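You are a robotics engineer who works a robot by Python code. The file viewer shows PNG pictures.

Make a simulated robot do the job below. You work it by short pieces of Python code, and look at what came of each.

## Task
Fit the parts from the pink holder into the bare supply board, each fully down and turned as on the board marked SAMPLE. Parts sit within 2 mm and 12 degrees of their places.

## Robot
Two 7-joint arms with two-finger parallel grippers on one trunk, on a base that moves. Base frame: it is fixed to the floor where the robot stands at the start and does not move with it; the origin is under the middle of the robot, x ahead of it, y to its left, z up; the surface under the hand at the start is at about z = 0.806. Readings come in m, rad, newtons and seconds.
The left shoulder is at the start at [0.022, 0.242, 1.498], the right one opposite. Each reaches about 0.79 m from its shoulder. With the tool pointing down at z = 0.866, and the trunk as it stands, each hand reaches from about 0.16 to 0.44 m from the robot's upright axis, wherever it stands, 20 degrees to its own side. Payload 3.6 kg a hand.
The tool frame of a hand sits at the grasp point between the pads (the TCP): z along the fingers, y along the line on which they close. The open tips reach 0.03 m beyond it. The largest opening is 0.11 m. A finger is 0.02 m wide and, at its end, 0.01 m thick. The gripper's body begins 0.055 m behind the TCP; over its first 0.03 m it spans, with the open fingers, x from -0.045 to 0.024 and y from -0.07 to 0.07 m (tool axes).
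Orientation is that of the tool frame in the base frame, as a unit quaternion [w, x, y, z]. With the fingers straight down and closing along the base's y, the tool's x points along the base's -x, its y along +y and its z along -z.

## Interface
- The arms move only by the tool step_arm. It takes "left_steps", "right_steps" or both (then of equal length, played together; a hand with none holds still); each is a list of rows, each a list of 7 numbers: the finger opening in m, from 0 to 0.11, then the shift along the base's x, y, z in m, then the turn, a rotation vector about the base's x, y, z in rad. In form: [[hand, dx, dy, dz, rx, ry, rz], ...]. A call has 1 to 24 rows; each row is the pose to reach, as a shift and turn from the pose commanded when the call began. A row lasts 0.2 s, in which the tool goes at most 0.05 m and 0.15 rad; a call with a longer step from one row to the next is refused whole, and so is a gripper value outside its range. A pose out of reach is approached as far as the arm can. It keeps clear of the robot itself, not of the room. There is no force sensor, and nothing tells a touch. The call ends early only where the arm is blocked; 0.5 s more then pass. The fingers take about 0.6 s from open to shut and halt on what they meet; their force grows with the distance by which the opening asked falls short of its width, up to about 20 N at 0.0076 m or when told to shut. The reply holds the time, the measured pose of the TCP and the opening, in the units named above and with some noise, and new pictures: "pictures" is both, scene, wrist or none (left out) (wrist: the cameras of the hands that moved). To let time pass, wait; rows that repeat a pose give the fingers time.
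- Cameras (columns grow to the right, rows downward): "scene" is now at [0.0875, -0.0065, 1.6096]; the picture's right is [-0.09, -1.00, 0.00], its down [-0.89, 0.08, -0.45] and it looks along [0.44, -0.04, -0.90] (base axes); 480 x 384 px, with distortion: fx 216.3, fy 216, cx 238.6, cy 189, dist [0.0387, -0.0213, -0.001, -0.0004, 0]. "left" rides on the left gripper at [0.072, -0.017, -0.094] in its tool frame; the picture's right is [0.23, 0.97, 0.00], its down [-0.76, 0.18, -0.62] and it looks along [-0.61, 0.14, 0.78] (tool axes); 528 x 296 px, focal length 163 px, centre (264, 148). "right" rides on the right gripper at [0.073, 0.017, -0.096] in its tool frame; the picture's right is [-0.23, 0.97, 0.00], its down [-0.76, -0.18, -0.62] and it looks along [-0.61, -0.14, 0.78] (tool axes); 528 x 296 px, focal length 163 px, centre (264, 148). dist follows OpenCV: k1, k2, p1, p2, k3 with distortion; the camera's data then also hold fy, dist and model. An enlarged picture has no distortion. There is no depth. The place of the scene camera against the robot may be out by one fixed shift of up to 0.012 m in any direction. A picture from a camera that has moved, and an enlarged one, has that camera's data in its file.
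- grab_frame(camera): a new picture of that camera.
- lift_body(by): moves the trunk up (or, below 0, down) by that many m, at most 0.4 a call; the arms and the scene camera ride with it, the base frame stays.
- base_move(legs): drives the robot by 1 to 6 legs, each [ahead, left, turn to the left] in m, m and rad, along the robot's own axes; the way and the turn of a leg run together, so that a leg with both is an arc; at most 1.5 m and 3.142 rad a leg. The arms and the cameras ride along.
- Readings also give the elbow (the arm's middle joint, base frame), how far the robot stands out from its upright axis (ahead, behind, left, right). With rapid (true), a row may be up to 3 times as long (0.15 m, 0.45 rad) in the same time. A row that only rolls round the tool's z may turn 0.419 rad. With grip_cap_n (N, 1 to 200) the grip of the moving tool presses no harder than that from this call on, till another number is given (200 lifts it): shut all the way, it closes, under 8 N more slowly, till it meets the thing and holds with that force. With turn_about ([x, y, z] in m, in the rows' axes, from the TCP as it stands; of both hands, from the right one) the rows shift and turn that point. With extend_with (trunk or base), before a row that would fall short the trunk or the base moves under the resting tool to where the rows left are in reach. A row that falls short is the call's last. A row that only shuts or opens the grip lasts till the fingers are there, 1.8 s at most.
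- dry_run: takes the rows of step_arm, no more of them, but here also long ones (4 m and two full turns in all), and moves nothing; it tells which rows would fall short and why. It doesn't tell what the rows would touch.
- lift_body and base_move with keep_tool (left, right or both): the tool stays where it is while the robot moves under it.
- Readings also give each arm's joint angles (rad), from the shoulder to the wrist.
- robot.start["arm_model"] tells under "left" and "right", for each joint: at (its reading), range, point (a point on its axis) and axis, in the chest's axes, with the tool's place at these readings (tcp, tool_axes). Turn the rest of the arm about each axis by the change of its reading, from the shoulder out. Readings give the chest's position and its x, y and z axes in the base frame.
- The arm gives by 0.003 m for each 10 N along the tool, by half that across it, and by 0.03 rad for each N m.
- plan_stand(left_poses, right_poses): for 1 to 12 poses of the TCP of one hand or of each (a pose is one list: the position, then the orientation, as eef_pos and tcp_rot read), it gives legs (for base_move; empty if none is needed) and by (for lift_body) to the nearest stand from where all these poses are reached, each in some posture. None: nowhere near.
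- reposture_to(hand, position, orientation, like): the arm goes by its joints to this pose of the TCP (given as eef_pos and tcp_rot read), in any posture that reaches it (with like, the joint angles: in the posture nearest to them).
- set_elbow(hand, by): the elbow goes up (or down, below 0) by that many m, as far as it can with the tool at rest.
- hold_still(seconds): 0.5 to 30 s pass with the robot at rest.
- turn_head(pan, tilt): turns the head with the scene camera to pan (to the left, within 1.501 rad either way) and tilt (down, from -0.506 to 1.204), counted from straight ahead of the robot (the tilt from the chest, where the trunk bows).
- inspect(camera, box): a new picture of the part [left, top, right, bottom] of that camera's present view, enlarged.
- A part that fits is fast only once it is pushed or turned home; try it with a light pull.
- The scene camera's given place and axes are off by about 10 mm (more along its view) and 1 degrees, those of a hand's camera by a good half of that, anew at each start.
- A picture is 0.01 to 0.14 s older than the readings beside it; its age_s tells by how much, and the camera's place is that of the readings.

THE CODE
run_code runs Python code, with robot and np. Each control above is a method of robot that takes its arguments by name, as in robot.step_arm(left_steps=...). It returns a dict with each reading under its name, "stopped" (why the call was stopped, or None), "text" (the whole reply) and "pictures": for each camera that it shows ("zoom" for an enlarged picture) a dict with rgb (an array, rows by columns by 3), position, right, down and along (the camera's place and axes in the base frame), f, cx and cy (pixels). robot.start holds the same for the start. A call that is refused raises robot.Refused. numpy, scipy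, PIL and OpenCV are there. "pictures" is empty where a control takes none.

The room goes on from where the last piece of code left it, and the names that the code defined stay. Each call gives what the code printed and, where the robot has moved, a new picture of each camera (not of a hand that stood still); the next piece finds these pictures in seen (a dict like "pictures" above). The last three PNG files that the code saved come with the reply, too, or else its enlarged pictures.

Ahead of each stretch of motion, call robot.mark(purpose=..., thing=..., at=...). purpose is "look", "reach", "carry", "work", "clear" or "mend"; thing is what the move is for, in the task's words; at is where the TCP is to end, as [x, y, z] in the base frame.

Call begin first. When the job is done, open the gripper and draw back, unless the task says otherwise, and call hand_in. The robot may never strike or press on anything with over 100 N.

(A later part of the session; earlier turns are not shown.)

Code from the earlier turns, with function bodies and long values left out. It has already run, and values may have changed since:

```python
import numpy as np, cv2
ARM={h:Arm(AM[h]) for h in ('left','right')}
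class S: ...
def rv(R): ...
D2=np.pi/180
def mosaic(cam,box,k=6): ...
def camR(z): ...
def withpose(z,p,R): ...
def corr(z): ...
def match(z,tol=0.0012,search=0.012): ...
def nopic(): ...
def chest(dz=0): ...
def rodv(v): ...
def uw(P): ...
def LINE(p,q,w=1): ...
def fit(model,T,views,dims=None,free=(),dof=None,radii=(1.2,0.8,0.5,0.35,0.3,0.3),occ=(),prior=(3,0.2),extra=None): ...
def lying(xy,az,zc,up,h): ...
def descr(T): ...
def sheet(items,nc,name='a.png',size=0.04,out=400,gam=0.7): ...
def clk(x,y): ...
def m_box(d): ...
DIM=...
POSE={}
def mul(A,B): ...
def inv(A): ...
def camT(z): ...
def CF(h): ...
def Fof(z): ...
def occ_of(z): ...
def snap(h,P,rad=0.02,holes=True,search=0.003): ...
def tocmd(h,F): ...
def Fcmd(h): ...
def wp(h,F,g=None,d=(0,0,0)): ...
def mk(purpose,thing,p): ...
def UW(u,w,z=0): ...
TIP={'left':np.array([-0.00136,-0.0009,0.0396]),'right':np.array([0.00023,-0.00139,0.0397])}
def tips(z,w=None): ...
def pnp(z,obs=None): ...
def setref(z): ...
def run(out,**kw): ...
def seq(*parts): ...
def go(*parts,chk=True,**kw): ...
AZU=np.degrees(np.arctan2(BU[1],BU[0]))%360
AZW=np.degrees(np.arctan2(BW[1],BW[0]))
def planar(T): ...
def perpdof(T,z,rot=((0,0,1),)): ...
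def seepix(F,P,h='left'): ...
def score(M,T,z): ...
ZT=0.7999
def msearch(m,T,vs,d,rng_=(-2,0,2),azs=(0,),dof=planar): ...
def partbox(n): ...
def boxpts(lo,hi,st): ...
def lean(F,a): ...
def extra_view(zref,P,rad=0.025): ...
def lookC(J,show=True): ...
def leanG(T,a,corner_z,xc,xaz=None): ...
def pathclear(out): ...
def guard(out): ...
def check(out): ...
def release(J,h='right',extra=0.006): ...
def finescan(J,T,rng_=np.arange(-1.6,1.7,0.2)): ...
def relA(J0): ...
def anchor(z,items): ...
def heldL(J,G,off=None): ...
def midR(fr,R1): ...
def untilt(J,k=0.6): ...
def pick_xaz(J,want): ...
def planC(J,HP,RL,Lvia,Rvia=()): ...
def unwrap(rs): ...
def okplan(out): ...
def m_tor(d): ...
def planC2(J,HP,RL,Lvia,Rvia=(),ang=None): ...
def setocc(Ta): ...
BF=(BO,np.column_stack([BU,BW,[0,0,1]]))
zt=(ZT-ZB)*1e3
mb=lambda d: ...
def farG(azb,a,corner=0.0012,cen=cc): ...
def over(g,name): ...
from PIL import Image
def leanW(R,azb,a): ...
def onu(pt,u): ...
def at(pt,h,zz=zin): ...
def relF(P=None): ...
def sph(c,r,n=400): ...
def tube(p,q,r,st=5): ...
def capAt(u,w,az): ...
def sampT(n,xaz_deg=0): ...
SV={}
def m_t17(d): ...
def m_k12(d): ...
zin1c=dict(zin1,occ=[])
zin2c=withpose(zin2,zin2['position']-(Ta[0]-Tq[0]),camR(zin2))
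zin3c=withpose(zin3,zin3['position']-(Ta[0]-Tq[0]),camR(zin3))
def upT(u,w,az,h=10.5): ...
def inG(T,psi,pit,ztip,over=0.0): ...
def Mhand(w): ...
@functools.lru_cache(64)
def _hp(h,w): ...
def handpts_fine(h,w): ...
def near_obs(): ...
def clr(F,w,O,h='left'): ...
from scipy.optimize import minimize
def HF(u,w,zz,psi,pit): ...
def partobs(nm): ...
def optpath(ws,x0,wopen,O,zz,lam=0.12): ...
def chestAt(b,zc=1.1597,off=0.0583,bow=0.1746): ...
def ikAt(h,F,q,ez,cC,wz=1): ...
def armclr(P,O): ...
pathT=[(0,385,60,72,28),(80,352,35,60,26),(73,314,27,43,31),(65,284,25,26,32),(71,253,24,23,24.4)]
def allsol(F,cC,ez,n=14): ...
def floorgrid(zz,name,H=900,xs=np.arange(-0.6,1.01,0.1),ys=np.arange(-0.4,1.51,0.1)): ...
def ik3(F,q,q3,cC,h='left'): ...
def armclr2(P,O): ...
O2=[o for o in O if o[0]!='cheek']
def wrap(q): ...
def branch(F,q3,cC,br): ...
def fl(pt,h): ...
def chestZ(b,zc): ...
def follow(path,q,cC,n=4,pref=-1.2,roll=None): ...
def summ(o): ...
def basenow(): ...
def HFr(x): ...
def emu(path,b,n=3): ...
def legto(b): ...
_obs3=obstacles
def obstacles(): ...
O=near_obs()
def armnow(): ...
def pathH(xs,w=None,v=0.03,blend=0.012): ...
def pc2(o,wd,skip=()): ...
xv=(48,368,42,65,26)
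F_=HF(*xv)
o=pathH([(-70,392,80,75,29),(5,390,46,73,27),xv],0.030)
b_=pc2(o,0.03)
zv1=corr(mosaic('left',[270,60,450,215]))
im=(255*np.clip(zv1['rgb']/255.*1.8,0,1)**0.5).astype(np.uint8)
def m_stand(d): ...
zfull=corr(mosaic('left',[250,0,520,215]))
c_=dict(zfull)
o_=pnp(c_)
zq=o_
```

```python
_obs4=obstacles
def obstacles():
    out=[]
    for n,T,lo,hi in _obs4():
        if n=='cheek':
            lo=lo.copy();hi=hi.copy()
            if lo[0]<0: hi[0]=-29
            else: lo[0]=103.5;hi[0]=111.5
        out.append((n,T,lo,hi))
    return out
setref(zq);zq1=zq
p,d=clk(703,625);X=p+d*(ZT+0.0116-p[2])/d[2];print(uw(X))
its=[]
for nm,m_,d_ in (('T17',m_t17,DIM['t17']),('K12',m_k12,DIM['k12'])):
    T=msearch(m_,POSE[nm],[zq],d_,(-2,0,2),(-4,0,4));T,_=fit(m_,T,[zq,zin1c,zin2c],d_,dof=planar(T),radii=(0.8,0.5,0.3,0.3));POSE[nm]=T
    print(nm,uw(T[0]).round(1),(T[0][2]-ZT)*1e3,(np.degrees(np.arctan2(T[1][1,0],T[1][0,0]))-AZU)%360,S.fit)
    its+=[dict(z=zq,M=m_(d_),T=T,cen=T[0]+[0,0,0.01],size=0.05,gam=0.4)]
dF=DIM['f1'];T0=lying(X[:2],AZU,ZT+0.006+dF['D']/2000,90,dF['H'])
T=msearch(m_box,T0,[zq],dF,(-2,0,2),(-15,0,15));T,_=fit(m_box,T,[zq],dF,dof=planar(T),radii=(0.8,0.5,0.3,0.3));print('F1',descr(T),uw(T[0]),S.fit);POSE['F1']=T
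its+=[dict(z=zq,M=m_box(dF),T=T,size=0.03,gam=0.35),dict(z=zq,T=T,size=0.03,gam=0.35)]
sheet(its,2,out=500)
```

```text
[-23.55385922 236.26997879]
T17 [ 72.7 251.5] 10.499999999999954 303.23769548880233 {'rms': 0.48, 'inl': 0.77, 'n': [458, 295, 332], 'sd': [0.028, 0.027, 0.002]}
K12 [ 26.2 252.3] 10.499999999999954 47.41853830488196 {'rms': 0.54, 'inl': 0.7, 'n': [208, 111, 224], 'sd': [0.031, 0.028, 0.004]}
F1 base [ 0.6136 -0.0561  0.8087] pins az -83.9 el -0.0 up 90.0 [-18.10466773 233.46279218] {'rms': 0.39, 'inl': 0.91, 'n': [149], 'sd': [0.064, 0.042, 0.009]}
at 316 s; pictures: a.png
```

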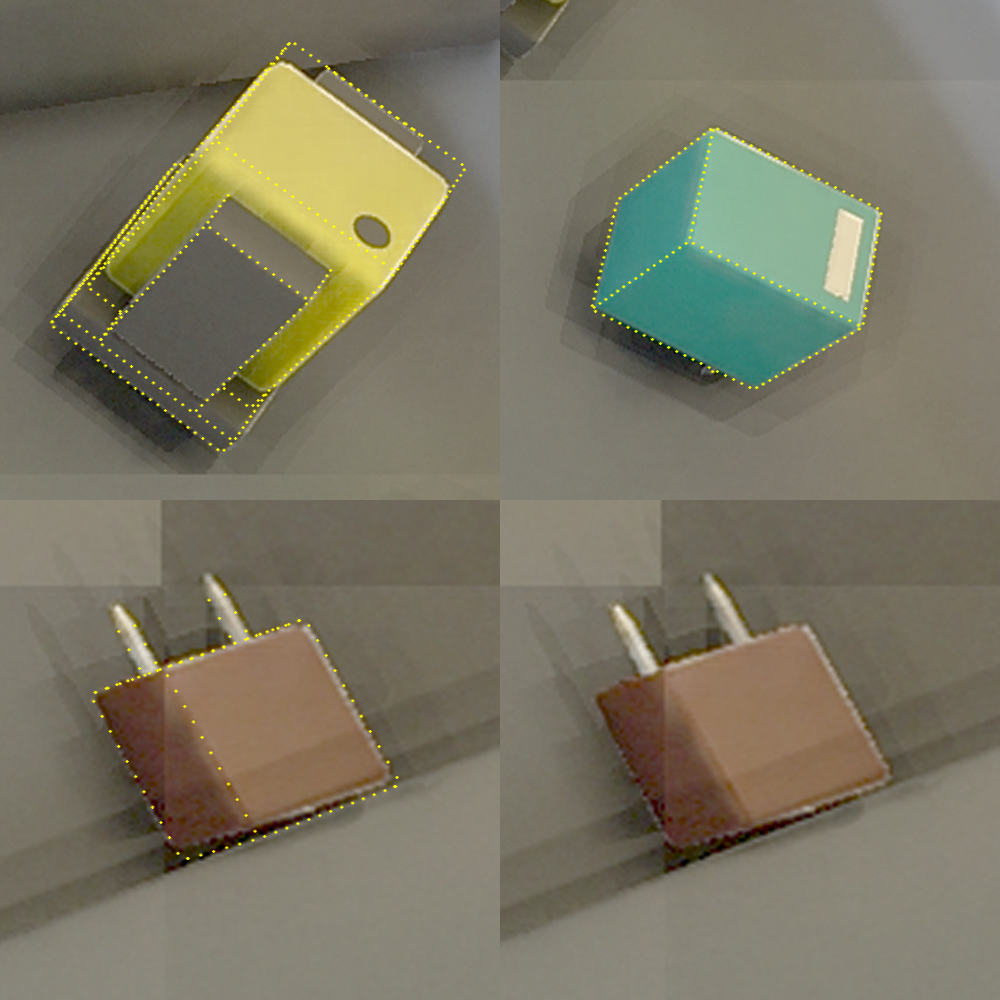

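```python
S.loose=['T17','K12','grC','F1'];O=near_obs()
PT17=optpath([253.5,262,272,284,298,314,332,350],(72,23,24),0.030,O+partobs('K12')+partobs('T17'),[24,24,24,25,26,27,30,35],lam=0.25)
```

```text
(71.3, 253.5, 24, 23.0, 24.4) [(3.7, 'T17'), (7.8, 'cheekL'), (16.2, 'panel')]
(67.4, 262, 24, 20.1, 23.9) [(4.3, 'K12'), (12.5, 'cheekL'), (19.0, 'panel')]
(65.2, 272, 24, 19.5, 27.9) [(7.9, 'K12'), (10.9, 'wall'), (24.6, 'panel')]
(66.2, 284, 25, 24.5, 32.1) [(10.5, 'standbase'), (12.6, 'wall'), (31.0, 'panel')]
(68.9, 298, 26, 32.1, 32.8) [(9.7, 'cheek'), (11.4, 'wall'), (37.4, 'panel')]
(71.4, 314, 27, 40.5, 32.9) [(8.8, 'cheek'), (11.4, 'panel'), (45.6, 'panel')]
(73.1, 332, 30, 49.9, 31.3) [(15.5, 'standbase'), (12.9, 'panel'), (57.0, 'panel')]
(73.3, 350, 35, 58.9, 27.9) [(20.2, 'standbase'), (15.7, 'wall'), (69.4, 'panel')]
at 316 s; pictures: none, as the robot has not moved
```

```python
def HX(F):
    "board-frame numbers of a hand pose"
    zz=F[1][:,2];azb=np.degrees(np.arctan2(-zz[1],-zz[0]));pit=np.degrees(np.arcsin(-zz[2]));psi=(azb-AZW+180)%360-180;u,w=uw(F[0]);R0=HF(0,0,0,psi,pit)[1]
    return np.round([u,w,(F[0][2]-ZT)*1e3,psi,pit,np.degrees(rv(R0.T@F[1])[2])],1)
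def locL(box=(200,0,528,215),search=0.005):
    v=corr(mosaic('left',list(box)));v['obs']=match(v,search=search);n=len(v['obs'])
    if n<7: print('few holes',n);v['occ']=[occ_of(v)];v['nh']=0;return v
    o=pnp(v);o['nh']=len(o['good']);o['occ']=[occ_of(o)];print('holes',o['nh'],'rms %.2f'%o['rms'],'kin err',((Fof(o)[0]-Fof(v)[0])*1e3).round(2),'pose',HX(Fof(o)),'cmd',HX(Fcmd('left')));return o
o=pathH(PT17[:2:-1][:-1]+[PT17[3]],0.030,v=0.014,blend=0.006);b_=pc2(o,0.03);print(okplan(o),b_,len(o['left'][0]))
assert okplan(o)[0] and min(b_)[0]>6
run(o);print(armnow());z=locL();nopic()
```

```text
(True, 'every row is in reach') [(8.9, 'cheek', 11), (11.2, 'wall', 14), (31.0, 'panel', 20)] 21
L t 320.5 err [ 0.8 -0.3  1.5] [ 1.  2. -1.] grip 0.0307 q [ 1.1  1.4 -1.4  1.3 -1.   1.6 -2.5]
((36, 'wa'), array([0.677, 0.15 , 1.096]))
holes 46 rms 0.07 kin err [ 1.29 -0.98 -0.65] pose [ 66.5 284.1  25.3  24.4  32.   -0. ] cmd [ 66.2 284.   25.   24.5  32.1  -0. ]
at 320 s; pictures: scene, left, a.png
```

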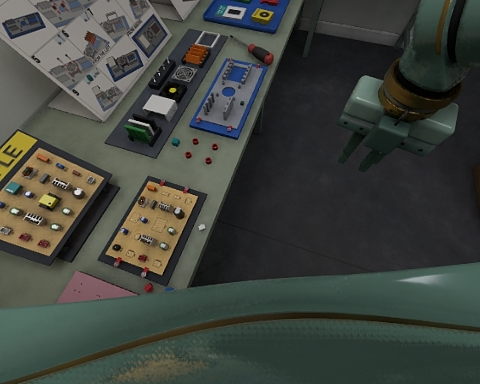

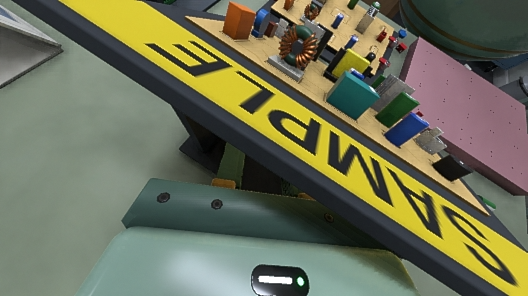

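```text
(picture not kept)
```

```python
setref(z)
o=pathH([PT17[2],PT17[1],PT17[0]],0.030,v=0.008,blend=0.004);b_=pc2(o,0.0307);print(okplan(o),b_,len(o['left'][0]))
assert okplan(o)[0] and min(b_)[0]>2.5
run(o);print(armnow());z=locL();Fpre=Fof(z);e=(Fpre[0]-Fcmd('left')[0])*1e3
if np.abs(e).max()<2:
    go(('grip',{'left':0.0},1),chk=False);z=locL()
nopic()
```

```text
(True, 'every row is in reach') [(3.8, 'T17', 9), (7.8, 'cheekL', 12), (16.2, 'panel', 12)] 13
L t 323.4 err [-1.3  0.2 -0.8] [ 4. -1. -1.] grip 0.0307 q [ 1.   1.3 -1.4  1.3 -0.9  1.6 -2.6]
((26, 'pa'), array([0.676, 0.144, 1.084]))
holes 47 rms 0.07 kin err [ 2.3  -1.73 -0.16] pose [ 71.5 252.9  23.9  22.9  24.6  -0.2] cmd [ 71.3 253.5  24.   23.   24.4   0. ]
L t 324.0 err [ 0.5 -0.4  0.4] [-4. -1.  0.] grip 0.0202 q [ 1.   1.3 -1.4  1.3 -0.9  1.6 -2.6]
holes 46 rms 0.08 kin err [ 1.37 -0.89 -0.3 ] pose [ 71.9 253.3  24.5  23.1  24.5   0.1] cmd [ 71.3 253.5  24.   23.   24.4   0. ]
at 324 s; pictures: scene, left, a.png
```

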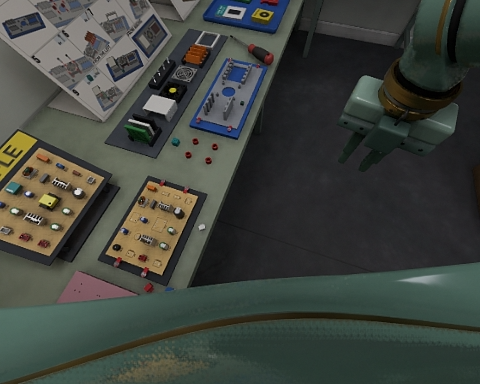

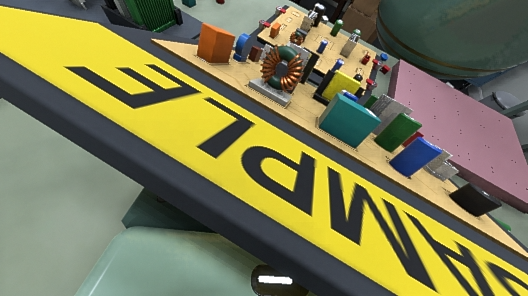

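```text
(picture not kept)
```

```python
setref(z);Fg=Fof(z);Tg17=POSE['T17'];yaw=(AZU+303.2-10)*D2
Th=(Tg17[0]-Fg[1][:,1]*((Tg17[0]-Fg[0])@Fg[1][:,1]),rodv([0,0,yaw]));LP17=mul(inv(Fg),Th);print(LP17[0]*1e3)
def heldclr(o,LP,P,skip):
    O=[x for x in obstacles() if x[0] not in skip and not x[0].startswith('S_')];tr=o['left'];best=(99,'',0)
    for i in range(len(tr[0])):
        T=mul((tr[0][i]+tr[1][i]@TIP['left'],tr[1][i]),LP);Pw=T[0]+P@T[1].T*1e-3
        for n,B,lo,hi in O:
            Q=(Pw-B[0])@B[1]*1e3;e=np.maximum(lo-Q,Q-hi);m=e.max(1);d=np.where(m<0,m,np.linalg.norm(np.maximum(e,0),axis=1)).min();best=min(best,(round(float(d),1),n,i))
    return best
P17=np.vstack([boxpts([-14,-10.8,0],[14,10.8,25],4),[[9,-8,-4.5],[-9,-8,-4.5],[5,8,-4.5],[-5,8,-4.5]]])
outT2=[(71.6,254,27.5,23,24.2),(67.6,262,28,20.3,23.9),(65.4,272,28.5,19.8,27.5),(66.2,284,29.5,24.8,31),(68.9,298,30.5,32.5,31.5),(71.4,314,32,41,31),(73.1,332,34,50,29.5),(70,352,38,59.5,27)]
o=seq(dict(L=[wp('left',HFr(x)) for x in outT2],v=0.014,blend=0.004));print(okplan(o),pc2(o,0.0202,('T17',)),heldclr(o,LP17,P17,('T17',)),len(o['left'][0]))
```

```text
[-11.89315393   0.           7.57304557]
(True, 'every row is in reach') [(9.7, 'K12', 1), (8.5, 'cheekL', 0), (19.1, 'panel', 0)] (2.4, 'standbase', 0) 23
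at 324 s; pictures: scene
```

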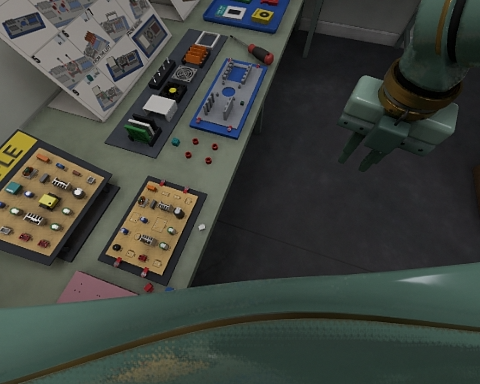

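```python
S.loose=['K12','grC','F1']
mk('carry','transformer out of the stand',tocmd('left',HF(-140,250,18.5,74,24.5))[0]);run(o);print(armnow());z=locL((200,0,528,215));F=Fof(z);setref(z)
T0=mul(F,LP17);dof=np.c_[np.r_[T0[1].T@F[1][:,0],0,0,0],np.r_[T0[1].T@F[1][:,2],0,0,0],np.r_[T0[1].T@F[1][:,1],0,0,0],np.eye(6)[:,3:]]
T=msearch(m_t17,T0,[z],DIM['t17'],(-2,0,2));T,_=fit(m_t17,T,[z],DIM['t17'],dof=perpdof(T,z,np.eye(3)),radii=(1,0.7,0.5,0.3,0.3),prior=(1.5,0.05));print(((T[0]-T0[0])*1e3).round(2),(rv(T[1]@T0[1].T)*1e3).round(0),S.fit)
sheet([dict(z=z,M=m_t17(DIM['t17']),T=T,cen=T[0]+[0,0,0.01],size=0.06,gam=0.5,pts=tips(z)),dict(z=z,M=m_k12(DIM['k12']),T=POSE['K12'],size=0.05,gam=0.4)],2,out=500)
```

```text
L t 329.5 err [-0.1  0.2 -0.4] [-2.  5. -2.] grip 0.0202 q [ 0.8  1.5 -1.4  1.4 -0.3  1.1 -2.5]
((40, 'wa'), array([0.663, 0.198, 1.127]))
holes 15 rms 0.05 kin err [ 2.72 -1.05  0.05] pose [ 69.9 351.   37.7  59.1  26.8  -0.3] cmd [ 70.  352.   38.   59.5  27.    0. ]
[-1.   -1.16  0.04] [-1. 30. -3.] {'rms': 0.46, 'inl': 0.82, 'n': [242], 'sd': [0.087, 0.063, 0.004, 0.003, 0.004]}
at 330 s; pictures: scene, left, a.png
```

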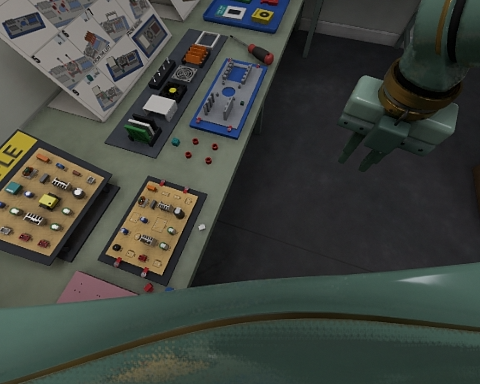

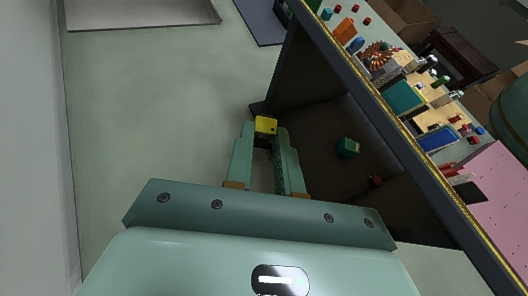

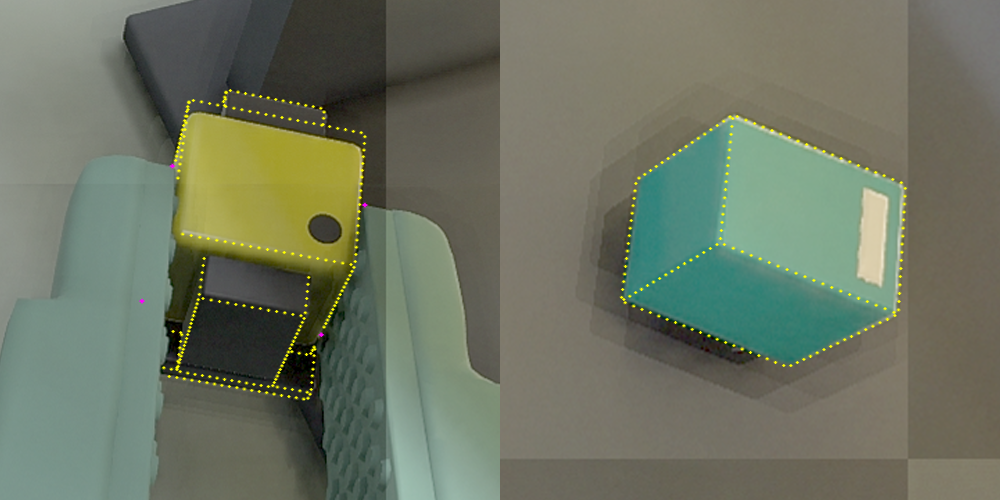

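```python
xs=[(45,378,43,67,26),(0,394,48,75,26),(-110,385,46,84,25),(-150,310,42,78,24.5),(-140,250,36,74,24.5),(-140,250,25,74,24.5)]
o=seq(dict(L=[wp('left',HFr(x)) for x in xs],v=0.03,blend=0.02));b_=pc2(o,0.0202);h_=heldclr(o,LP17,P17,());print(okplan(o),b_,h_,len(o['left'][0]))
assert okplan(o)[0] and min(b_)[0]>8 and h_[0]>4
run(o);print(armnow());z=locL((200,0,528,260));F=Fof(z);setref(z)
zT=withpose(corr(mosaic('left',[225,95,310,175])),*camT(z));zT['occ']=z['occ']
T0=mul(F,LP17);sheet([dict(z=zT,M=m_t17(DIM['t17']),T=T0,cen=T0[0]+[0,0,0.01],size=0.05,gam=0.6,pts=tips(z))],1,out=600);print((T0[0][2]-ZT)*1e3)
```

```text
(True, 'every row is in reach') [(15.9, 'table', 14), (12.3, 'wall', 2), (58.7, 'wall', 3)] (6.5, 'table', 14) 15
L t 332.9 err [-0.7  0.1  0.3] [-1. -0.  8.] grip 0.0198 q [ 1.4  2.1 -2.4  1.8 -0.   1.1 -3. ]
((127, 'ta'), array([0.551, 0.328, 1.18 ]))
holes 57 rms 0.08 kin err [ 1.67  0.25 -0.21] pose [-139.7  250.3   24.9   74.5   24.3    0. ] cmd [-140.   250.    25.    74.    24.5    0. ]
10.948336794936008
at 333 s; pictures: scene, left, a.png
```

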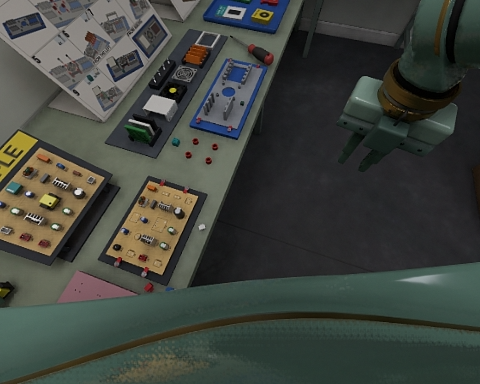

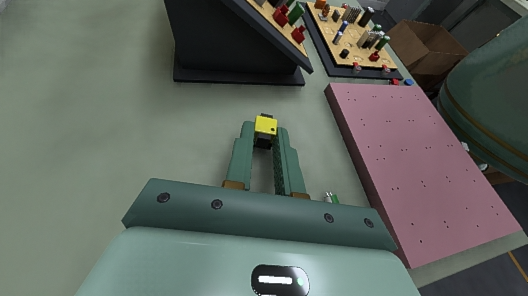

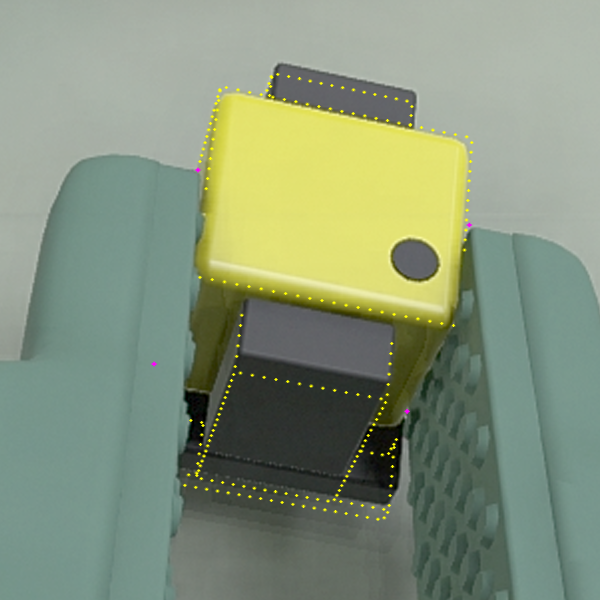

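```python
d=dict(DIM['t17'],yw=7.9,cw=13.4,cd=5.6,H0=2.5,ch=21.5)
for it in range(2):
    Ti,d=fit(m_t17,POSE['T17'],[zq1,zin1c,zin2c,zin3c],d,free=('yw','yd','cw','cd','ch','H','H0','W','D'),dof=planar(POSE['T17']),radii=(0.7,0.5,0.3,0.3));print({k:round(v,2) for k,v in d.items()},S.fit['inl'])
    Tt_,d=fit(m_t17,sampT('T17'),SV['T17'],d,free=('yw','yd','cw','cd','ch','H'),dof=np.eye(6)[:,:2],radii=(0.7,0.5,0.3,0.3),prior=(0.3,0.01));print({k:round(v,2) for k,v in d.items()},S.fit['inl'])
res=[]
for a in (-0.08,-0.04,0,0.04,0.08):
  for s in (-1,0,1):
    piv=F[0];Q=rodv(F[1][:,1]*a);Ta=(piv+Q@(T0[0]-piv)+F[1][:,2]*s*1e-3,Q@T0[1]);Ta,_=fit(m_t17,Ta,[zT],d,dof=perpdof(Ta,zT,np.eye(3)),radii=(0.8,0.5,0.3,0.3),prior=(1,0.04));res.append((score(m_t17(d),Ta,zT),Ta,S.fit['inl']))
res.sort(key=lambda r:-r[0])
for r_ in res[:4]: print(round(r_[0]),r_[2],((r_[1][0]-T0[0])*1e3).round(2),(r_[1][1][:2,2]*1e3).round(0))
T=res[0][1]
sheet([dict(z=zT,M=m_t17(d),T=T,cen=T[0]+[0,0,0.01],size=0.045,gam=0.6),dict(z=zq1,M=m_t17(d),T=Ti,cen=Ti[0]+[0,0,0.01],size=0.05,gam=0.4),dict(z=SV['T17'][1],M=m_t17(d),T=Tt_,size=0.05)],3,out=500)
```

```text
{'W': 28.26, 'D': 21.97, 'H0': 3.5, 'yw': 7.94, 'yd': 10.4, 'H': 24.37, 'cw': 14.08, 'cd': 5.95, 'ch': 20.58} 0.81
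{'W': 28.26, 'D': 21.97, 'H0': 3.5, 'yw': 7.88, 'yd': 10.19, 'H': 23.36, 'cw': 14.0, 'cd': 5.8, 'ch': 21.1} 0.78
{'W': 28.16, 'D': 22.02, 'H0': 3.96, 'yw': 8.19, 'yd': 10.46, 'H': 22.69, 'cw': 14.11, 'cd': 5.97, 'ch': 20.56} 0.84
{'W': 28.16, 'D': 22.02, 'H0': 3.96, 'yw': 8.74, 'yd': 10.14, 'H': 22.9, 'cw': 14.01, 'cd': 5.77, 'ch': 21.18} 0.83
217 0.74 [ 0.02 -0.53 -0.11] [-17. -50.]
215 0.8 [-0.38 -2.31 -0.01] [ 8. 81.]
212 0.76 [-0.17 -1.45 -0.1 ] [-4. 27.]
210 0.73 [-0.06 -0.88 -0.18] [-11. -18.]
at 333 s; pictures: a.png
```

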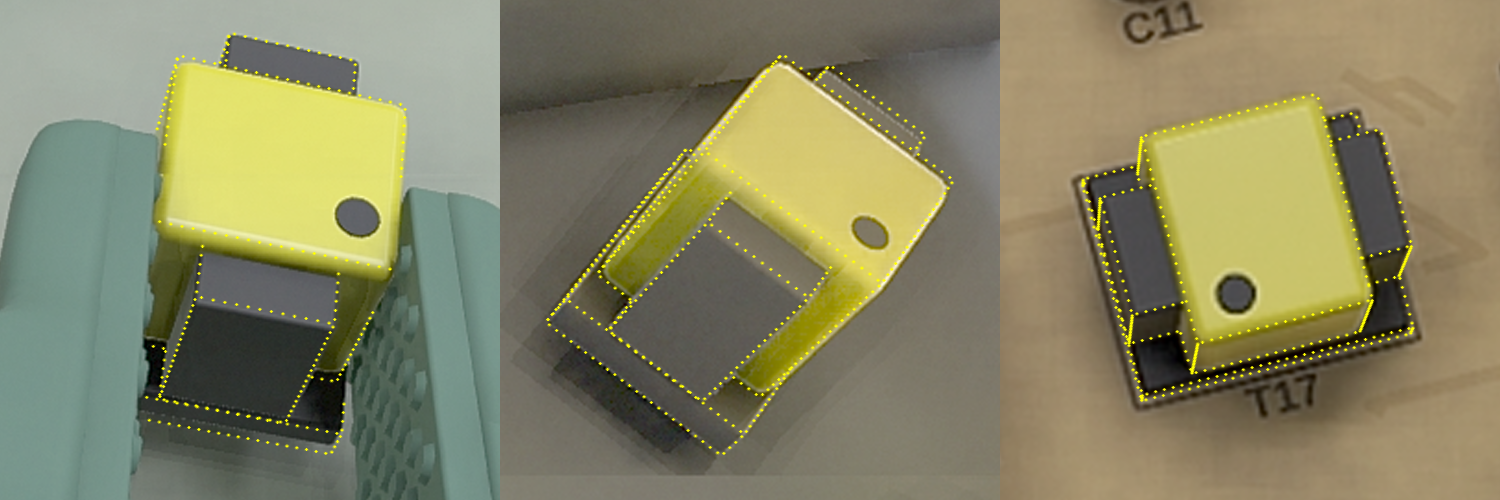

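```python
DIM['t17']=dict(d,yw=8.3,yd=10.3,H=23.1,ch=20.9,cd=5.85)
Fn=Fcmd('left');F1=(Fn[0]+[0,0,-0.0070],Fn[1]);back=-F1[1][:,2]
go(dict(L=[wp('left',F1)],v=0.003),('grip',{'left':0.031},1),chk=False)
mk('clear','transformer',wp('left',F1,None,back*0.03+[0,0,0.03])[0])
o=seq(dict(L=[wp('left',F1,None,back*0.022+[0,0,0.002]),wp('left',HF(-165,285,55,72,27))],v=0.02));print(okplan(o))
assert okplan(o)[0];run(o)
T0=(np.r_[mul(F1,LP17)[0][:2],ZT+0.0045],rodv([0,0,np.arctan2(T[1][1,0],T[1][0,0])]))
z=snap('left',T0[0]+[0,0,0.01],0.028,search=0.005);setref(z)
T=msearch(m_t17,T0,[z],DIM['t17'],(-2,0,2));T,_=fit(m_t17,T,[z],DIM['t17'],dof=planar(T),radii=(0.6,0.4,0.3));POSE['T17']=T;print(uw(T[0]),np.degrees(np.arctan2(T[1][1,0],T[1][0,0]))%360,S.fit)
sheet([dict(z=z,M=m_t17(DIM['t17']),T=T,cen=T[0]+[0,0,0.01],size=0.05,gam=0.6)],1,out=450);S.loose=['T17','K12','grC','F1']
```

```text
L t 334.2 err [ 0.  -0.7  1.5] [ 2. -5. -7.] grip 0.0311 q [ 1.5  2.1 -2.5  1.8 -0.2  1.1 -2.9]
(True, 'every row is in reach')
L t 336.0 err [ 2.3  1.1 -1. ] [-3.  3.  6.] grip 0.0311 q [ 1.5  2.2 -2.3  1.7 -0.4  1.2 -2.8]
left holes 58 rms 0.07 kin err [ 0.84  0.24 -0.74] [-0.9 -1.3  1.5]
[-138.51484905  249.46733289] 258.96229391120187 {'rms': 0.51, 'inl': 0.75, 'n': [393], 'sd': [0.03, 0.041, 0.003]}
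at 336 s; pictures: scene, left, a.png
```

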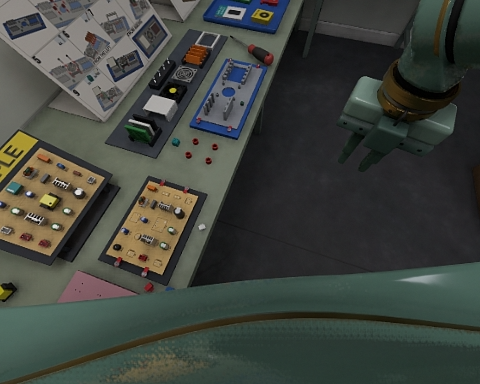

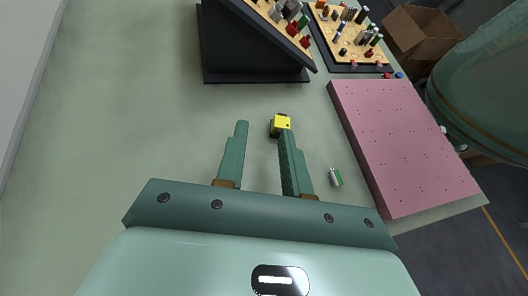

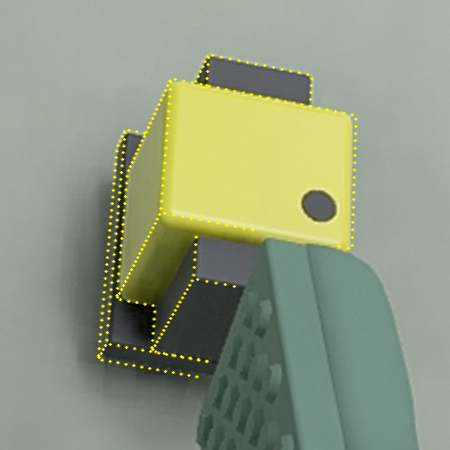

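```python
O=near_obs();OK_=O+partobs('K12')+[o for o in obstacles() if o[0]=='F1']
res=[]
for psi in (-3,-5,-7):
  for pit in (24,27,30):
    for zz_ in (20,22):
      for roll in (0,-4):
        x=(26.2+0.1*psi+1.5,246,zz_,psi,pit,roll);c_=clr(HFr(x),0.034,OK_);res.append((min(c_[1][0],c_[2][0],c_[0][0]+3),x,c_))
for r_ in sorted(res,key=lambda r:-r[0])[:8]: print(r_)
print(HFr((0,0,0,0,27,-4))[1].round(2))
```

```text
(7.0, (27.0, 246, 22, -7, 24, -4), [(4.0, 'K12'), (9.3, 'cheek'), (10.3, 'panel')])
(7.0, (27.0, 246, 22, -7, 27, 0), [(4.0, 'K12'), (9.3, 'cheekL'), (9.7, 'panel')])
(7.0, (27.0, 246, 22, -7, 27, -4), [(4.0, 'K12'), (9.3, 'cheek'), (9.2, 'panel')])
(7.0, (27.0, 246, 22, -7, 30, -4), [(4.0, 'K12'), (9.3, 'panel'), (8.3, 'panel')])
(6.9, (27.2, 246, 22, -5, 24, -4), [(3.9, 'K12'), (8.0, 'cheekL'), (11.1, 'panel')])
(6.9, (27.0, 246, 20, -7, 24, 0), [(3.9, 'K12'), (8.5, 'standbase'), (9.8, 'panel')])
(6.9, (27.0, 246, 22, -7, 24, 0), [(3.9, 'K12'), (9.7, 'cheekL'), (11.2, 'panel')])
(6.9, (27.0, 246, 20, -7, 27, 0), [(3.9, 'K12'), (9.3, 'cheekL'), (8.7, 'panel')])
[[-0.44 -0.14 -0.89]
 [-0.12  0.99 -0.1 ]
 [ 0.89  0.06 -0.45]]
at 336 s; pictures: none, as the robot has not moved
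```

```python
inK=[(-90,375,70,72,30,0),(5,378,55,55,40,0),(42,335,35,22,53,0),(38,300,26,5,46.5,0),(32.5,284,23.5,-2.5,41,-1),(30,272,22.5,-5.5,35,-2),(28.5,259,22,-6.5,29.5,-2),(27.2,246,21.5,-6.5,27,-2)]
o=pathH(inK,0.034,v=0.008,blend=0.006);tr=o['left'];print(len(tr[0]),okplan(o))
Oa=[x for x in obstacles() if not x[0].startswith('S_') or x[0] in('S_BZ2','S_C10','S_K12','S_L13','S_C9')]
for i in range(0,len(tr[0]),4):
    F_=(tr[0][i]+tr[1][i]@TIP['left'],tr[1][i]);print(HX(F_),clr(F_,0.034,Oa))
```

```text
88 (True, 'every row is in reach')
[-164.2  286.7   56.3   71.9   27.1    0.1] [(34.2, 'T17'), (55.7, 'table'), (99, '')]
[-146.9  307.2   59.4   71.9   27.8    0.1] [(33.2, 'T17'), (60.1, 'table'), (99, '')]
[-126.7  331.3   63.2   72.    28.6    0.1] [(50.9, 'T17'), (65.2, 'table'), (99, '')]
[-106.4  355.4   67.    72.    29.4    0. ] [(55.7, 'panel'), (51.4, 'wall'), (94.0, 'wall')]
[-83.9 375.1  69.   71.   30.6   0.1] [(48.0, 'panel'), (29.3, 'wall'), (74.4, 'wall')]
[-57.3 375.8  64.8  66.4  33.4   0.4] [(32.2, 'cheekL'), (16.9, 'wall'), (72.4, 'wall')]
[-30.9 376.6  60.7  61.7  36.2   0.4] [(20.2, 'cheekL'), (5.5, 'wall'), (71.2, 'wall')]
[ -4.7 377.6  56.5  56.9  39.    0.2] [(25.9, 'cheekL'), (-4.9, 'wall'), (70.5, 'wall')]
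[  8.8 373.5  53.   52.1  41.2   0.4] [(27.3, 'cheekL'), (-8.9, 'wall'), (71.4, 'wall')]
[ 14.6 366.4  49.9  47.4  43.2   1. ] [(25.1, 'cheekL'), (-9.0, 'wall'), (76.2, 'wall')]
[ 20.4 359.6  46.7  42.5  45.3   1.3] [(24.9, 'cheekL'), (-7.6, 'wall'), (80.5, 'panel')]
[ 26.1 352.9  43.6  37.5  47.3   1.4] [(26.1, 'cheekL'), (-5.2, 'wall'), (72.8, 'panel')]
[ 31.7 346.4  40.6  32.3  49.3   1.2] [(27.7, 'standbase'), (-1.5, 'wall'), (65.3, 'panel')]
[ 37.3 340.1  37.5  26.8  51.3   0.7] [(25.1, 'standbase'), (3.3, 'wall'), (58.4, 'panel')]
[ 41.8 333.1  34.5  21.   52.6  -0.1] [(22.5, 'standbase'), (6.5, 'panel'), (52.7, 'panel')]
[ 40.7 322.4  31.8  15.7  50.7  -0.3] [(19.3, 'standbase'), (7.2, 'panel'), (48.4, 'panel')]
[ 39.5 311.9  29.1  10.6  48.7  -0.3] [(16.4, 'standbase'), (8.4, 'panel'), (44.6, 'panel')]
[ 38.2 301.5  26.4   5.7  46.8  -0.1] [(13.5, 'standbase'), (9.9, 'panel'), (41.2, 'panel')]
[ 35.1 291.4  24.6   0.9  43.6  -0.7] [(11.1, 'standbase'), (10.6, 'cheekL'), (37.6, 'panel')]
[ 31.9 281.3  23.3  -3.2  39.7  -1.3] [(9.1, 'standbase'), (10.4, 'cheekL'), (31.3, 'panel')]
[ 29.9 271.   22.5  -5.6  34.6  -2. ] [(7.4, 'standbase'), (10.6, 'cheekL'), (25.3, 'panel')]
[ 28.3 257.   21.9  -6.5  29.2  -2. ] [(6.2, 'K12'), (10.5, 'cheekL'), (16.9, 'panel')]
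at 336 s; pictures: scene
```

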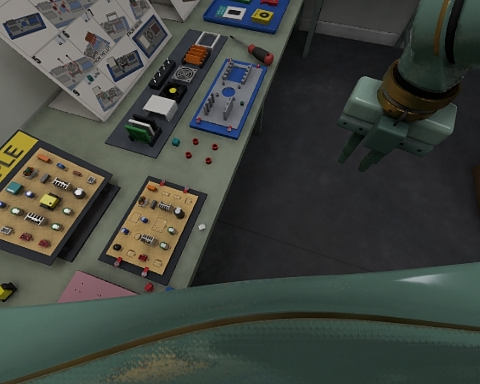

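```python
def optpsi(psis,x0,zz_,wopen,O,lam=0.15,roll=0):
    out=[];x=np.array(x0,float)
    for psi,z_ in zip(psis,zz_):
        xp=x.copy()
        def f(x):
            c_=clr(HFr((x[0],x[1],z_,psi,x[2],roll)),wopen,O);v=np.minimum([c_[0][0]+3,c_[1][0],c_[2][0]],12.5);return -(v.min()+0.05*v.sum())+lam*np.linalg.norm((x-xp)*[0.3,0.3,1])
        x=minimize(f,xp,method='Nelder-Mead',options=dict(initial_simplex=xp+np.vstack([np.zeros(3),np.diag([-8,-5,3])]),maxfev=90,xatol=0.5,fatol=0.1)).x
        out.append((round(x[0],1),round(x[1],1),z_,psi,round(x[2],1),roll));print(out[-1],clr(HFr(out[-1]),wopen,O))
    return out
mid=optpsi([24,16,8,0],(66,285,32),[25,24.5,24,23],0.034,OK_)
comm=[(-100,380,58,80,27,0),(0,392,46,75,26,0),(45,376,41,66.5,26,0),(72,350,35,58.9,27.9,0),(72,332,30,49.9,31.3,0),(70,314,27,40.5,32.9,0),(67.5,298,26,32.1,32.8,0)]
inK=comm+mid+[(30.5,268,22.5,-5,33.5,-1),(28.5,258,22,-6.5,29,-2),(27.2,246,21.5,-6.5,27,-2)]
o=pathH(inK,0.034,v=0.008,blend=0.005);print(okplan(o),pc2(o,0.034))
```

```text
(66.0, 282.4, 25, 24, 31.6, 0) [(9.8, 'cheek'), (12.6, 'wall'), (30.3, 'panel')]
(65.6, 277.1, 24.5, 16, 33.4, 0) [(9.5, 'cheek'), (12.5, 'wall'), (29.2, 'panel')]
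(63.1, 284.4, 24, 8, 39.1, 0) [(10.2, 'standbase'), (12.4, 'cheek'), (33.5, 'panel')]
(56.1, 298.7, 23, 0, 45.2, 0) [(10.0, 'standbase'), (12.4, 'wall'), (37.1, 'panel')]
(True, 'every row is in reach') [(3.7, 'K12', 99), (3.7, 'cheek', 90), (9.4, 'panel', 101)]
at 336 s; pictures: scene
```

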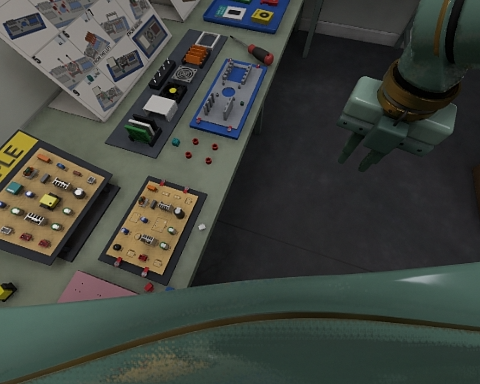

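```python
mid=[(64,284,25,24,32,0),(55,279,24.5,16,33.5,0),(45.5,276,24,8,34.5,0),(36.5,274,23,0,35,0)]
inK=comm+mid+[(31,268,22.5,-5,33,-1),(28.5,258,22,-6.5,29,-2),(27.2,246,21.5,-6.5,27,-2)]
o=pathH(inK,0.034,v=0.008,blend=0.004);print(okplan(o),pc2(o,0.034));tr=o['left']
for i in range(len(tr[0])-44,len(tr[0]),3):
    F_=(tr[0][i]+tr[1][i]@TIP['left'],tr[1][i]);print(HX(F_),clr(F_,0.034,Oa))
```

```text
(True, 'every row is in reach') [(3.7, 'K12', 90), (9.7, 'cheekL', 92), (9.4, 'panel', 92)]
[ 71.2 324.   28.7  45.8  32.    0. ] [(14.2, 'standbase'), (11.3, 'cheekL'), (52.0, 'panel')]
[ 70.3 316.3  27.4  41.7  32.7   0. ] [(8.9, 'cheek'), (10.6, 'cheekL'), (47.0, 'panel')]
[ 69.2 308.4  26.7  37.6  32.9  -0. ] [(8.8, 'cheek'), (10.2, 'cheekL'), (42.7, 'panel')]
[ 67.9 300.6  26.2  33.5  32.8  -0. ] [(9.2, 'cheek'), (10.2, 'cheekL'), (38.8, 'panel')]
[ 66.4 293.2  25.7  29.4  32.5  -0. ] [(10.1, 'cheek'), (10.6, 'cheekL'), (35.1, 'panel')]
[ 64.6 286.2  25.2  25.3  32.1  -0. ] [(10.7, 'standbase'), (11.3, 'cheekL'), (32.0, 'panel')]
[ 60.9 282.2  24.8  21.2  32.5   0. ] [(10.3, 'K12'), (10.9, 'wall'), (30.4, 'panel')]
[ 56.3 279.7  24.6  17.2  33.3   0. ] [(6.3, 'K12'), (10.7, 'wall'), (29.8, 'panel')]
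[ 51.5 277.9  24.3  13.1  33.9   0. ] [(5.7, 'K12'), (10.4, 'wall'), (29.4, 'panel')]
[ 46.7 276.3  24.1   9.   34.4   0. ] [(6.4, 'K12'), (10.3, 'wall'), (29.2, 'panel')]
[ 42.  275.2  23.6   4.9  34.7   0. ] [(6.7, 'K12'), (10.7, 'wall'), (28.8, 'panel')]
[ 37.4 274.2  23.1   0.8  35.    0. ] [(8.9, 'standbase'), (10.6, 'cheekL'), (28.5, 'panel')]
[ 32.8 269.9  22.7  -3.4  33.6  -0.7] [(8.0, 'standbase'), (10.6, 'cheekL'), (25.9, 'panel')]
[ 29.4 261.7  22.2  -6.   30.5  -1.6] [(6.9, 'standbase'), (10.7, 'cheekL'), (20.2, 'panel')]
[ 27.4 247.6  21.6  -6.5  27.3  -2. ] [(3.7, 'K12'), (9.8, 'cheekL'), (10.7, 'panel')]
at 336 s; pictures: scene
```

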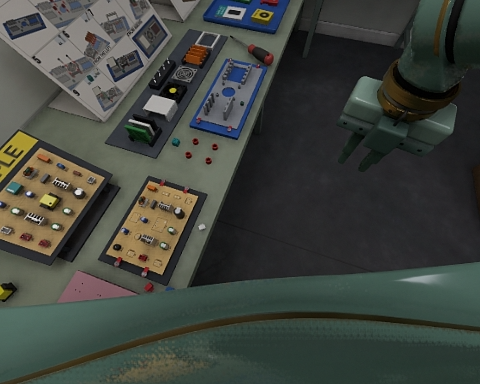

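```python
mk('reach','relay inside the sample stand',tocmd('left',HFr(inK[-1]))[0])
o=seq(dict(L=[wp('left',HFr(x),0.034) for x in comm[:4]],v=0.03,blend=0.015));b_=pc2(o,0.034);print(okplan(o),b_);assert okplan(o)[0] and min(b_)[0]>8
run(o);z=locL();setref(z)
o=pathH(comm[4:]+mid+[inK[-3]],0.034,v=0.015,blend=0.004);b_=pc2(o,0.034);print(okplan(o),b_,len(o['left'][0]));assert okplan(o)[0] and min(b_)[0]>4.5
run(o);print(armnow());z=locL();nopic()
```

```text
(True, 'every row is in reach') [(20.2, 'standbase', 12), (12.7, 'wall', 9), (60.3, 'wall', 8)]
L t 339.0 err [-1.3  0.7  0.5] [ 5. -0. -4.] grip 0.0343 q [ 1.6  1.5 -2.2  1.4 -0.3  1.1 -2.5]
holes 19 rms 0.06 kin err [ 2.15  0.21 -0.38] pose [ 71.4 349.8  34.3  58.7  28.2  -0.1] cmd [ 72.  350.   35.   58.9  27.9   0. ]
(True, 'every row is in reach') [(5.2, 'K12', 18), (10.1, 'cheekL', 10), (24.3, 'panel', 27)] 28
L t 345.4 err [ 0.4 -0.6 -0.4] [-7. -4. -1.] grip 0.0343 q [ 1.5  1.2 -2.   1.2 -1.2  1.9 -3. ]
((37, 'wa'), array([0.689, 0.088, 1.112]))
holes 39 rms 0.08 kin err [ 0.61 -1.34 -0.5 ] pose [ 31.4 268.6  22.6  -4.9  33.1  -0.7] cmd [ 31.  268.   22.5  -5.   33.   -1. ]
at 345 s; pictures: scene, left, a.png
```

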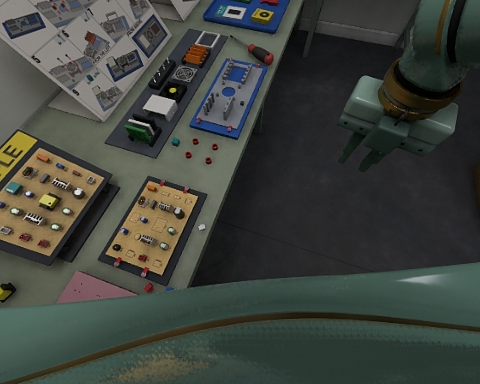

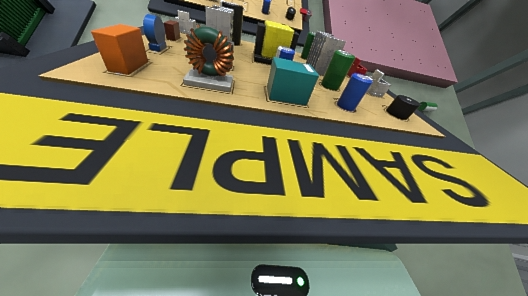

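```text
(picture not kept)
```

```python
setref(z)
o=pathH([(28.5,258,22,-6.3,29,-3),(27.1,246,21.5,-6.3,27,-3.5)],0.034,v=0.008,blend=0.004);b_=pc2(o,0.0343);print(okplan(o),b_,len(o['left'][0]))
assert okplan(o)[0] and min(b_)[0]>2.5
run(o);print(armnow(),S.r['left_joint angles']);z=locL((100,0,528,215));e=(Fof(z)[0]-Fcmd('left')[0])*1e3
if np.abs(e).max()<2:
    go(('grip',{'left':0.016},1),chk=False);z=locL((100,0,528,215))
nopic()
```

```text
(True, 'every row is in reach') [(3.8, 'K12', 5), (9.6, 'cheekL', 6), (9.4, 'panel', 6)] 7
L t 347.1 err [-0.4  0.7  0.2] [ 2.  1. -1.] grip 0.0343 q [ 1.4  1.2 -1.9  1.2 -1.2  2.  -3. ]
((33, 'pa'), array([0.686, 0.088, 1.095])) [1.4, 1.169, -1.911, 1.19, -1.225, 2.014, -2.993]
holes 45 rms 0.09 kin err [ 0.56 -1.61  1.4 ] pose [ 27.  245.5  21.5  -6.3  27.   -3.5] cmd [ 27.1 246.   21.5  -6.3  27.   -3.5]
L t 348.0 err [0.1 0.4 0. ] [-0.  2.  0.] grip 0.0224 q [ 1.4  1.2 -1.9  1.2 -1.2  2.  -3. ]
holes 46 rms 0.08 kin err [ 0.54 -1.62  1.43] pose [ 26.7 245.6  21.5  -6.3  27.   -3.5] cmd [ 27.1 246.   21.5  -6.3  27.   -3.5]
at 348 s; pictures: scene, left, a.png
```

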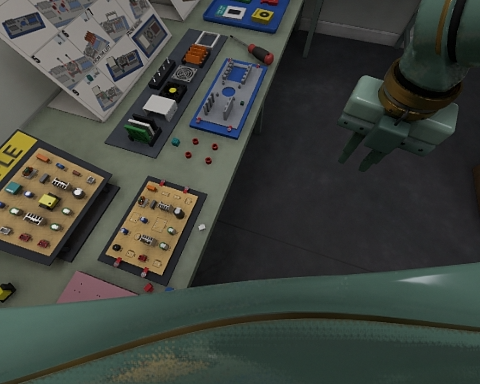

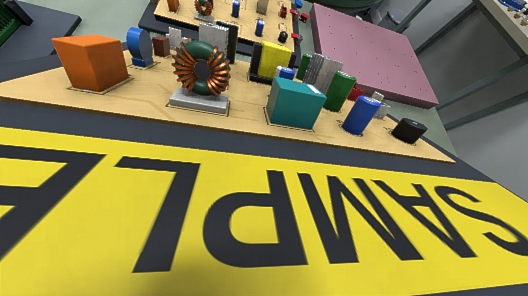

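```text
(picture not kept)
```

```python
setref(z);Fg=Fof(z);Tk=POSE['K12'];Th=(Tk[0]-Fg[1][:,1]*((Tk[0]-Fg[0])@Fg[1][:,1]),Tk[1]);LPk=mul(inv(Fg),Th);print(LPk[0]*1e3)
Pk=np.vstack([boxpts([-9.4,-7.4,0],[9.4,7.4,15.4],4),[[7,0,-4.5],[-6,-5,-4.5],[-6,5,-4.5]]])
outK=[(27.1,247,24.5,-6.3,26.8,-3.5),(28.5,258,25,-6.3,28.5,-3),(31,268,25.5,-5,32.5,-1.5),(36.5,274,26,0,34.5,0),(45.5,276,26.5,8,34,0),(55,279,27,16,33,0),(64,284,27.5,24,31.7,0),(68.5,298,28.5,32.3,32,0),(71,314,29.5,40.8,32,0),(72.5,332,32,50,30.5,0),(72,350,36,58.9,27.7,0)]
S.loose=['T17','grC','F1']
o=seq(dict(L=[wp('left',HFr(x)) for x in outK],v=0.015,blend=0.004));b_=pc2(o,0.0224);h_=heldclr(o,LPk,Pk,());print(okplan(o),b_,h_,len(o['left'][0]))
for spot in ((-205,262,60),(-205,262,50),(-195,275,70)):
    xs=[(45,376,42,66.5,26,0),(0,392,47,75,26,0),(-110,385,46,78,26,0),(-190,320,42,spot[2]+4,27,-2),(spot[0],spot[1],34,spot[2],27,-3.5),(spot[0],spot[1],15.5,spot[2],27,-3.5)]
    o2=seq(dict(L=[wp('left',HFr(x)) for x in outK],v=0.03,blend=0.004),dict(L=[wp('left',HFr(x)) for x in xs],v=0.03,blend=0.02));print(spot,okplan(o2)[1][:200],pc2(o2,0.0224))
```

```text
[-12.80917218   0.          -0.8935919 ]
(True, 'every row is in reach') [(7.8, 'standbase', 0), (9.2, 'wall', 9), (11.7, 'panel', 0)] (2.4, 'standbase', 0) 31
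(-205, 262, 60) every row is in reach [(5.4, 'table', 32), (9.2, 'wall', 5), (14.1, 'panel', 0)]
(-205, 262, 50) every row is in reach [(5.4, 'table', 33), (9.2, 'wall', 5), (14.1, 'panel', 0)]
(-195, 275, 70) every row is in reach [(5.4, 'table', 31), (9.2, 'wall', 5), (14.1, 'panel', 0)]
at 348 s; pictures: scene
```

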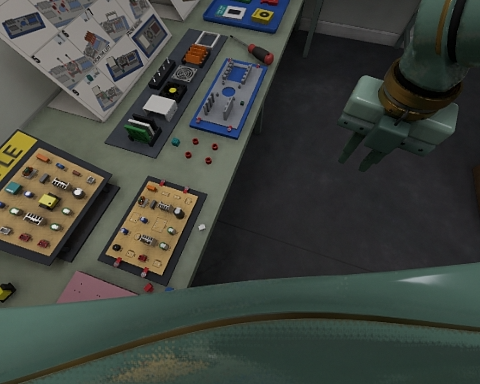

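```python
mk('carry','relay out of the stand',tocmd('left',HF(-205,262,15.5,60,27))[0]);run(o);print(armnow());z=locL();F=Fof(z);setref(z);zq2=z
T0=mul(F,LPk);dK=DIM['k12']
T=msearch(m_k12,T0,[z],dK,(-2,0,2),(-10,0,10));T,_=fit(m_k12,T,[z],dK,dof=perpdof(T,z,np.eye(3)),radii=(1,0.7,0.5,0.3,0.3),prior=(1.5,0.1));print(((T[0]-T0[0])*1e3).round(2),(rv(T[1]@T0[1].T)*1e3).round(0),S.fit)
sheet([dict(z=z,M=m_k12(dK),T=T,cen=T[0]+[0,0,0.008],size=0.05,gam=0.5,pts=tips(z)),dict(z=z,M=m_box(dF),T=POSE['F1'],size=0.04,gam=0.35)],2,out=500)
```

```text
L t 355.1 err [-0.6 -1.1 -0.6] [ 1.  1. -1.] grip 0.0222 q [ 1.2  1.5 -1.7  1.4 -0.3  1.1 -2.4]
((42, 'wa'), array([0.663, 0.196, 1.129]))
holes 19 rms 0.07 kin err [ 1.97 -0.11 -0.29] pose [ 72.2 349.7  35.6  58.9  27.7  -0. ] cmd [ 72.  350.   36.   58.9  27.7   0. ]
[-0.47 -0.61  0.01] [26. 32. 51.] {'rms': 0.41, 'inl': 0.87, 'n': [179], 'sd': [0.066, 0.063, 0.005, 0.005, 0.004]}
at 355 s; pictures: scene, left, a.png
```

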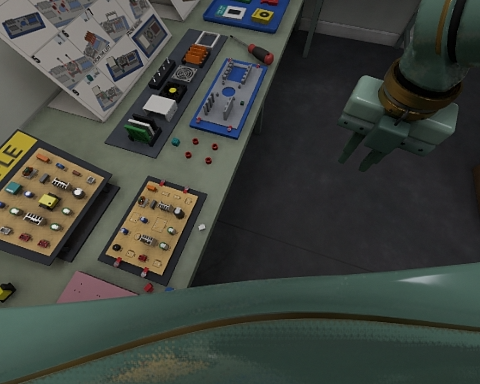

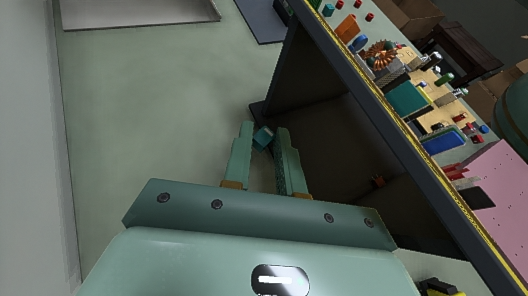

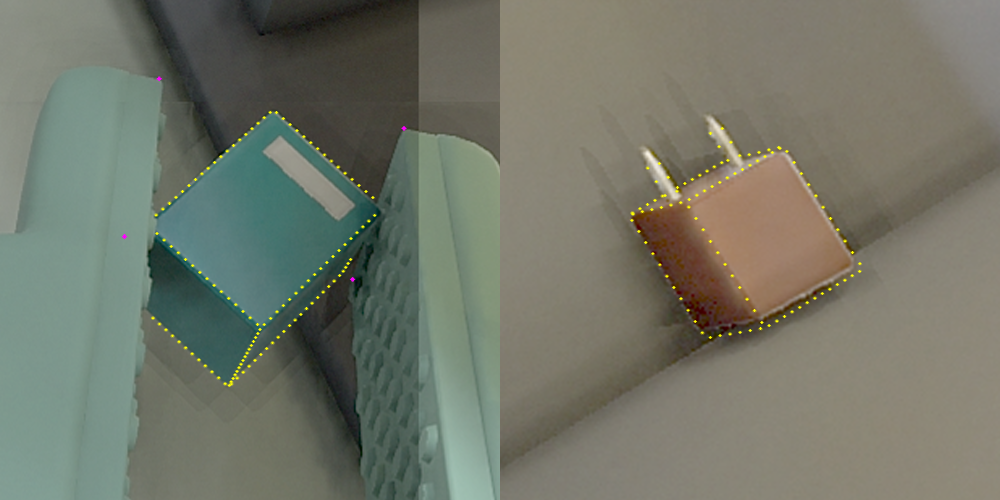

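```python
LPk=mul(inv(F),T)
def uprightF(x,LP,h=0.0045):
    F_=HFr(x);T_=mul(F_,LP);Q=rodv(np.cross(T_[1][:,2],[0,0,1]));return mul((np.r_[T_[0][:2],ZT+h],Q@T_[1]),inv(LP))
Fs=uprightF((-205,262,15.5,60,27,0),LPk);print(HX(Fs))
xs=[(45,376,42,66.5,26,0),(0,392,47,75,26,0),(-110,385,46,78,26,0),(-190,320,42,64,27,0)]
o=seq(dict(L=[wp('left',HFr(x)) for x in xs]+[wp('left',Fs,None,(0,0,0.018)),wp('left',Fs,None,(0,0,0.006))],v=0.03,blend=0.015));b_=pc2(o,0.0222);h_=heldclr(o,LPk,Pk,());print(okplan(o),b_,h_)
assert okplan(o)[0] and min(b_)[0]>8 and h_[0]>4
run(o);print(armnow());z=snap('left',mul(Fs,LPk)[0]+[0,0,0.012],0.02,search=0.005);F=Fof(z);setref(z)
T0=mul(F,LPk);T,_=fit(m_k12,T0,[z],dK,dof=perpdof(T0,z,np.eye(3)),radii=(1,0.7,0.5,0.3,0.3),prior=(1.5,0.1));print(((T[0]-T0[0])*1e3).round(2),(T[1][:2,2]*1e3).round(0),(T[0][2]-ZT)*1e3,S.fit)
sheet([dict(z=z,M=m_k12(dK),T=T,cen=T[0]+[0,0,0.008],size=0.045,gam=0.6)],1,out=400)
```

```text
[-205.   262.2   15.6   59.6   26.3   -0.9]
(True, 'every row is in reach') [(12.3, 'table', 15), (12.4, 'wall', 2), (59.6, 'wall', 4)] (6.0, 'table', 15)
L t 358.7 err [-0.2 -0.7 -1. ] [-6.  2.  3.] grip 0.0222 q [ 1.5  2.1 -2.4  1.5 -0.5  1.5 -3. ]
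((133, 'wa'), array([0.549, 0.329, 1.165]))
left holes 46 rms 0.06 kin err [ 2.31 -1.07 -0.35] [-1.3 -2.1  0.6]
[ 0.08  0.06 -0.05] [0. 1.] 10.057710616987459 {'rms': 0.42, 'inl': 0.82, 'n': [180], 'sd': [0.076, 0.066, 0.004, 0.006, 0.004]}
at 359 s; pictures: scene, left, a.png
```

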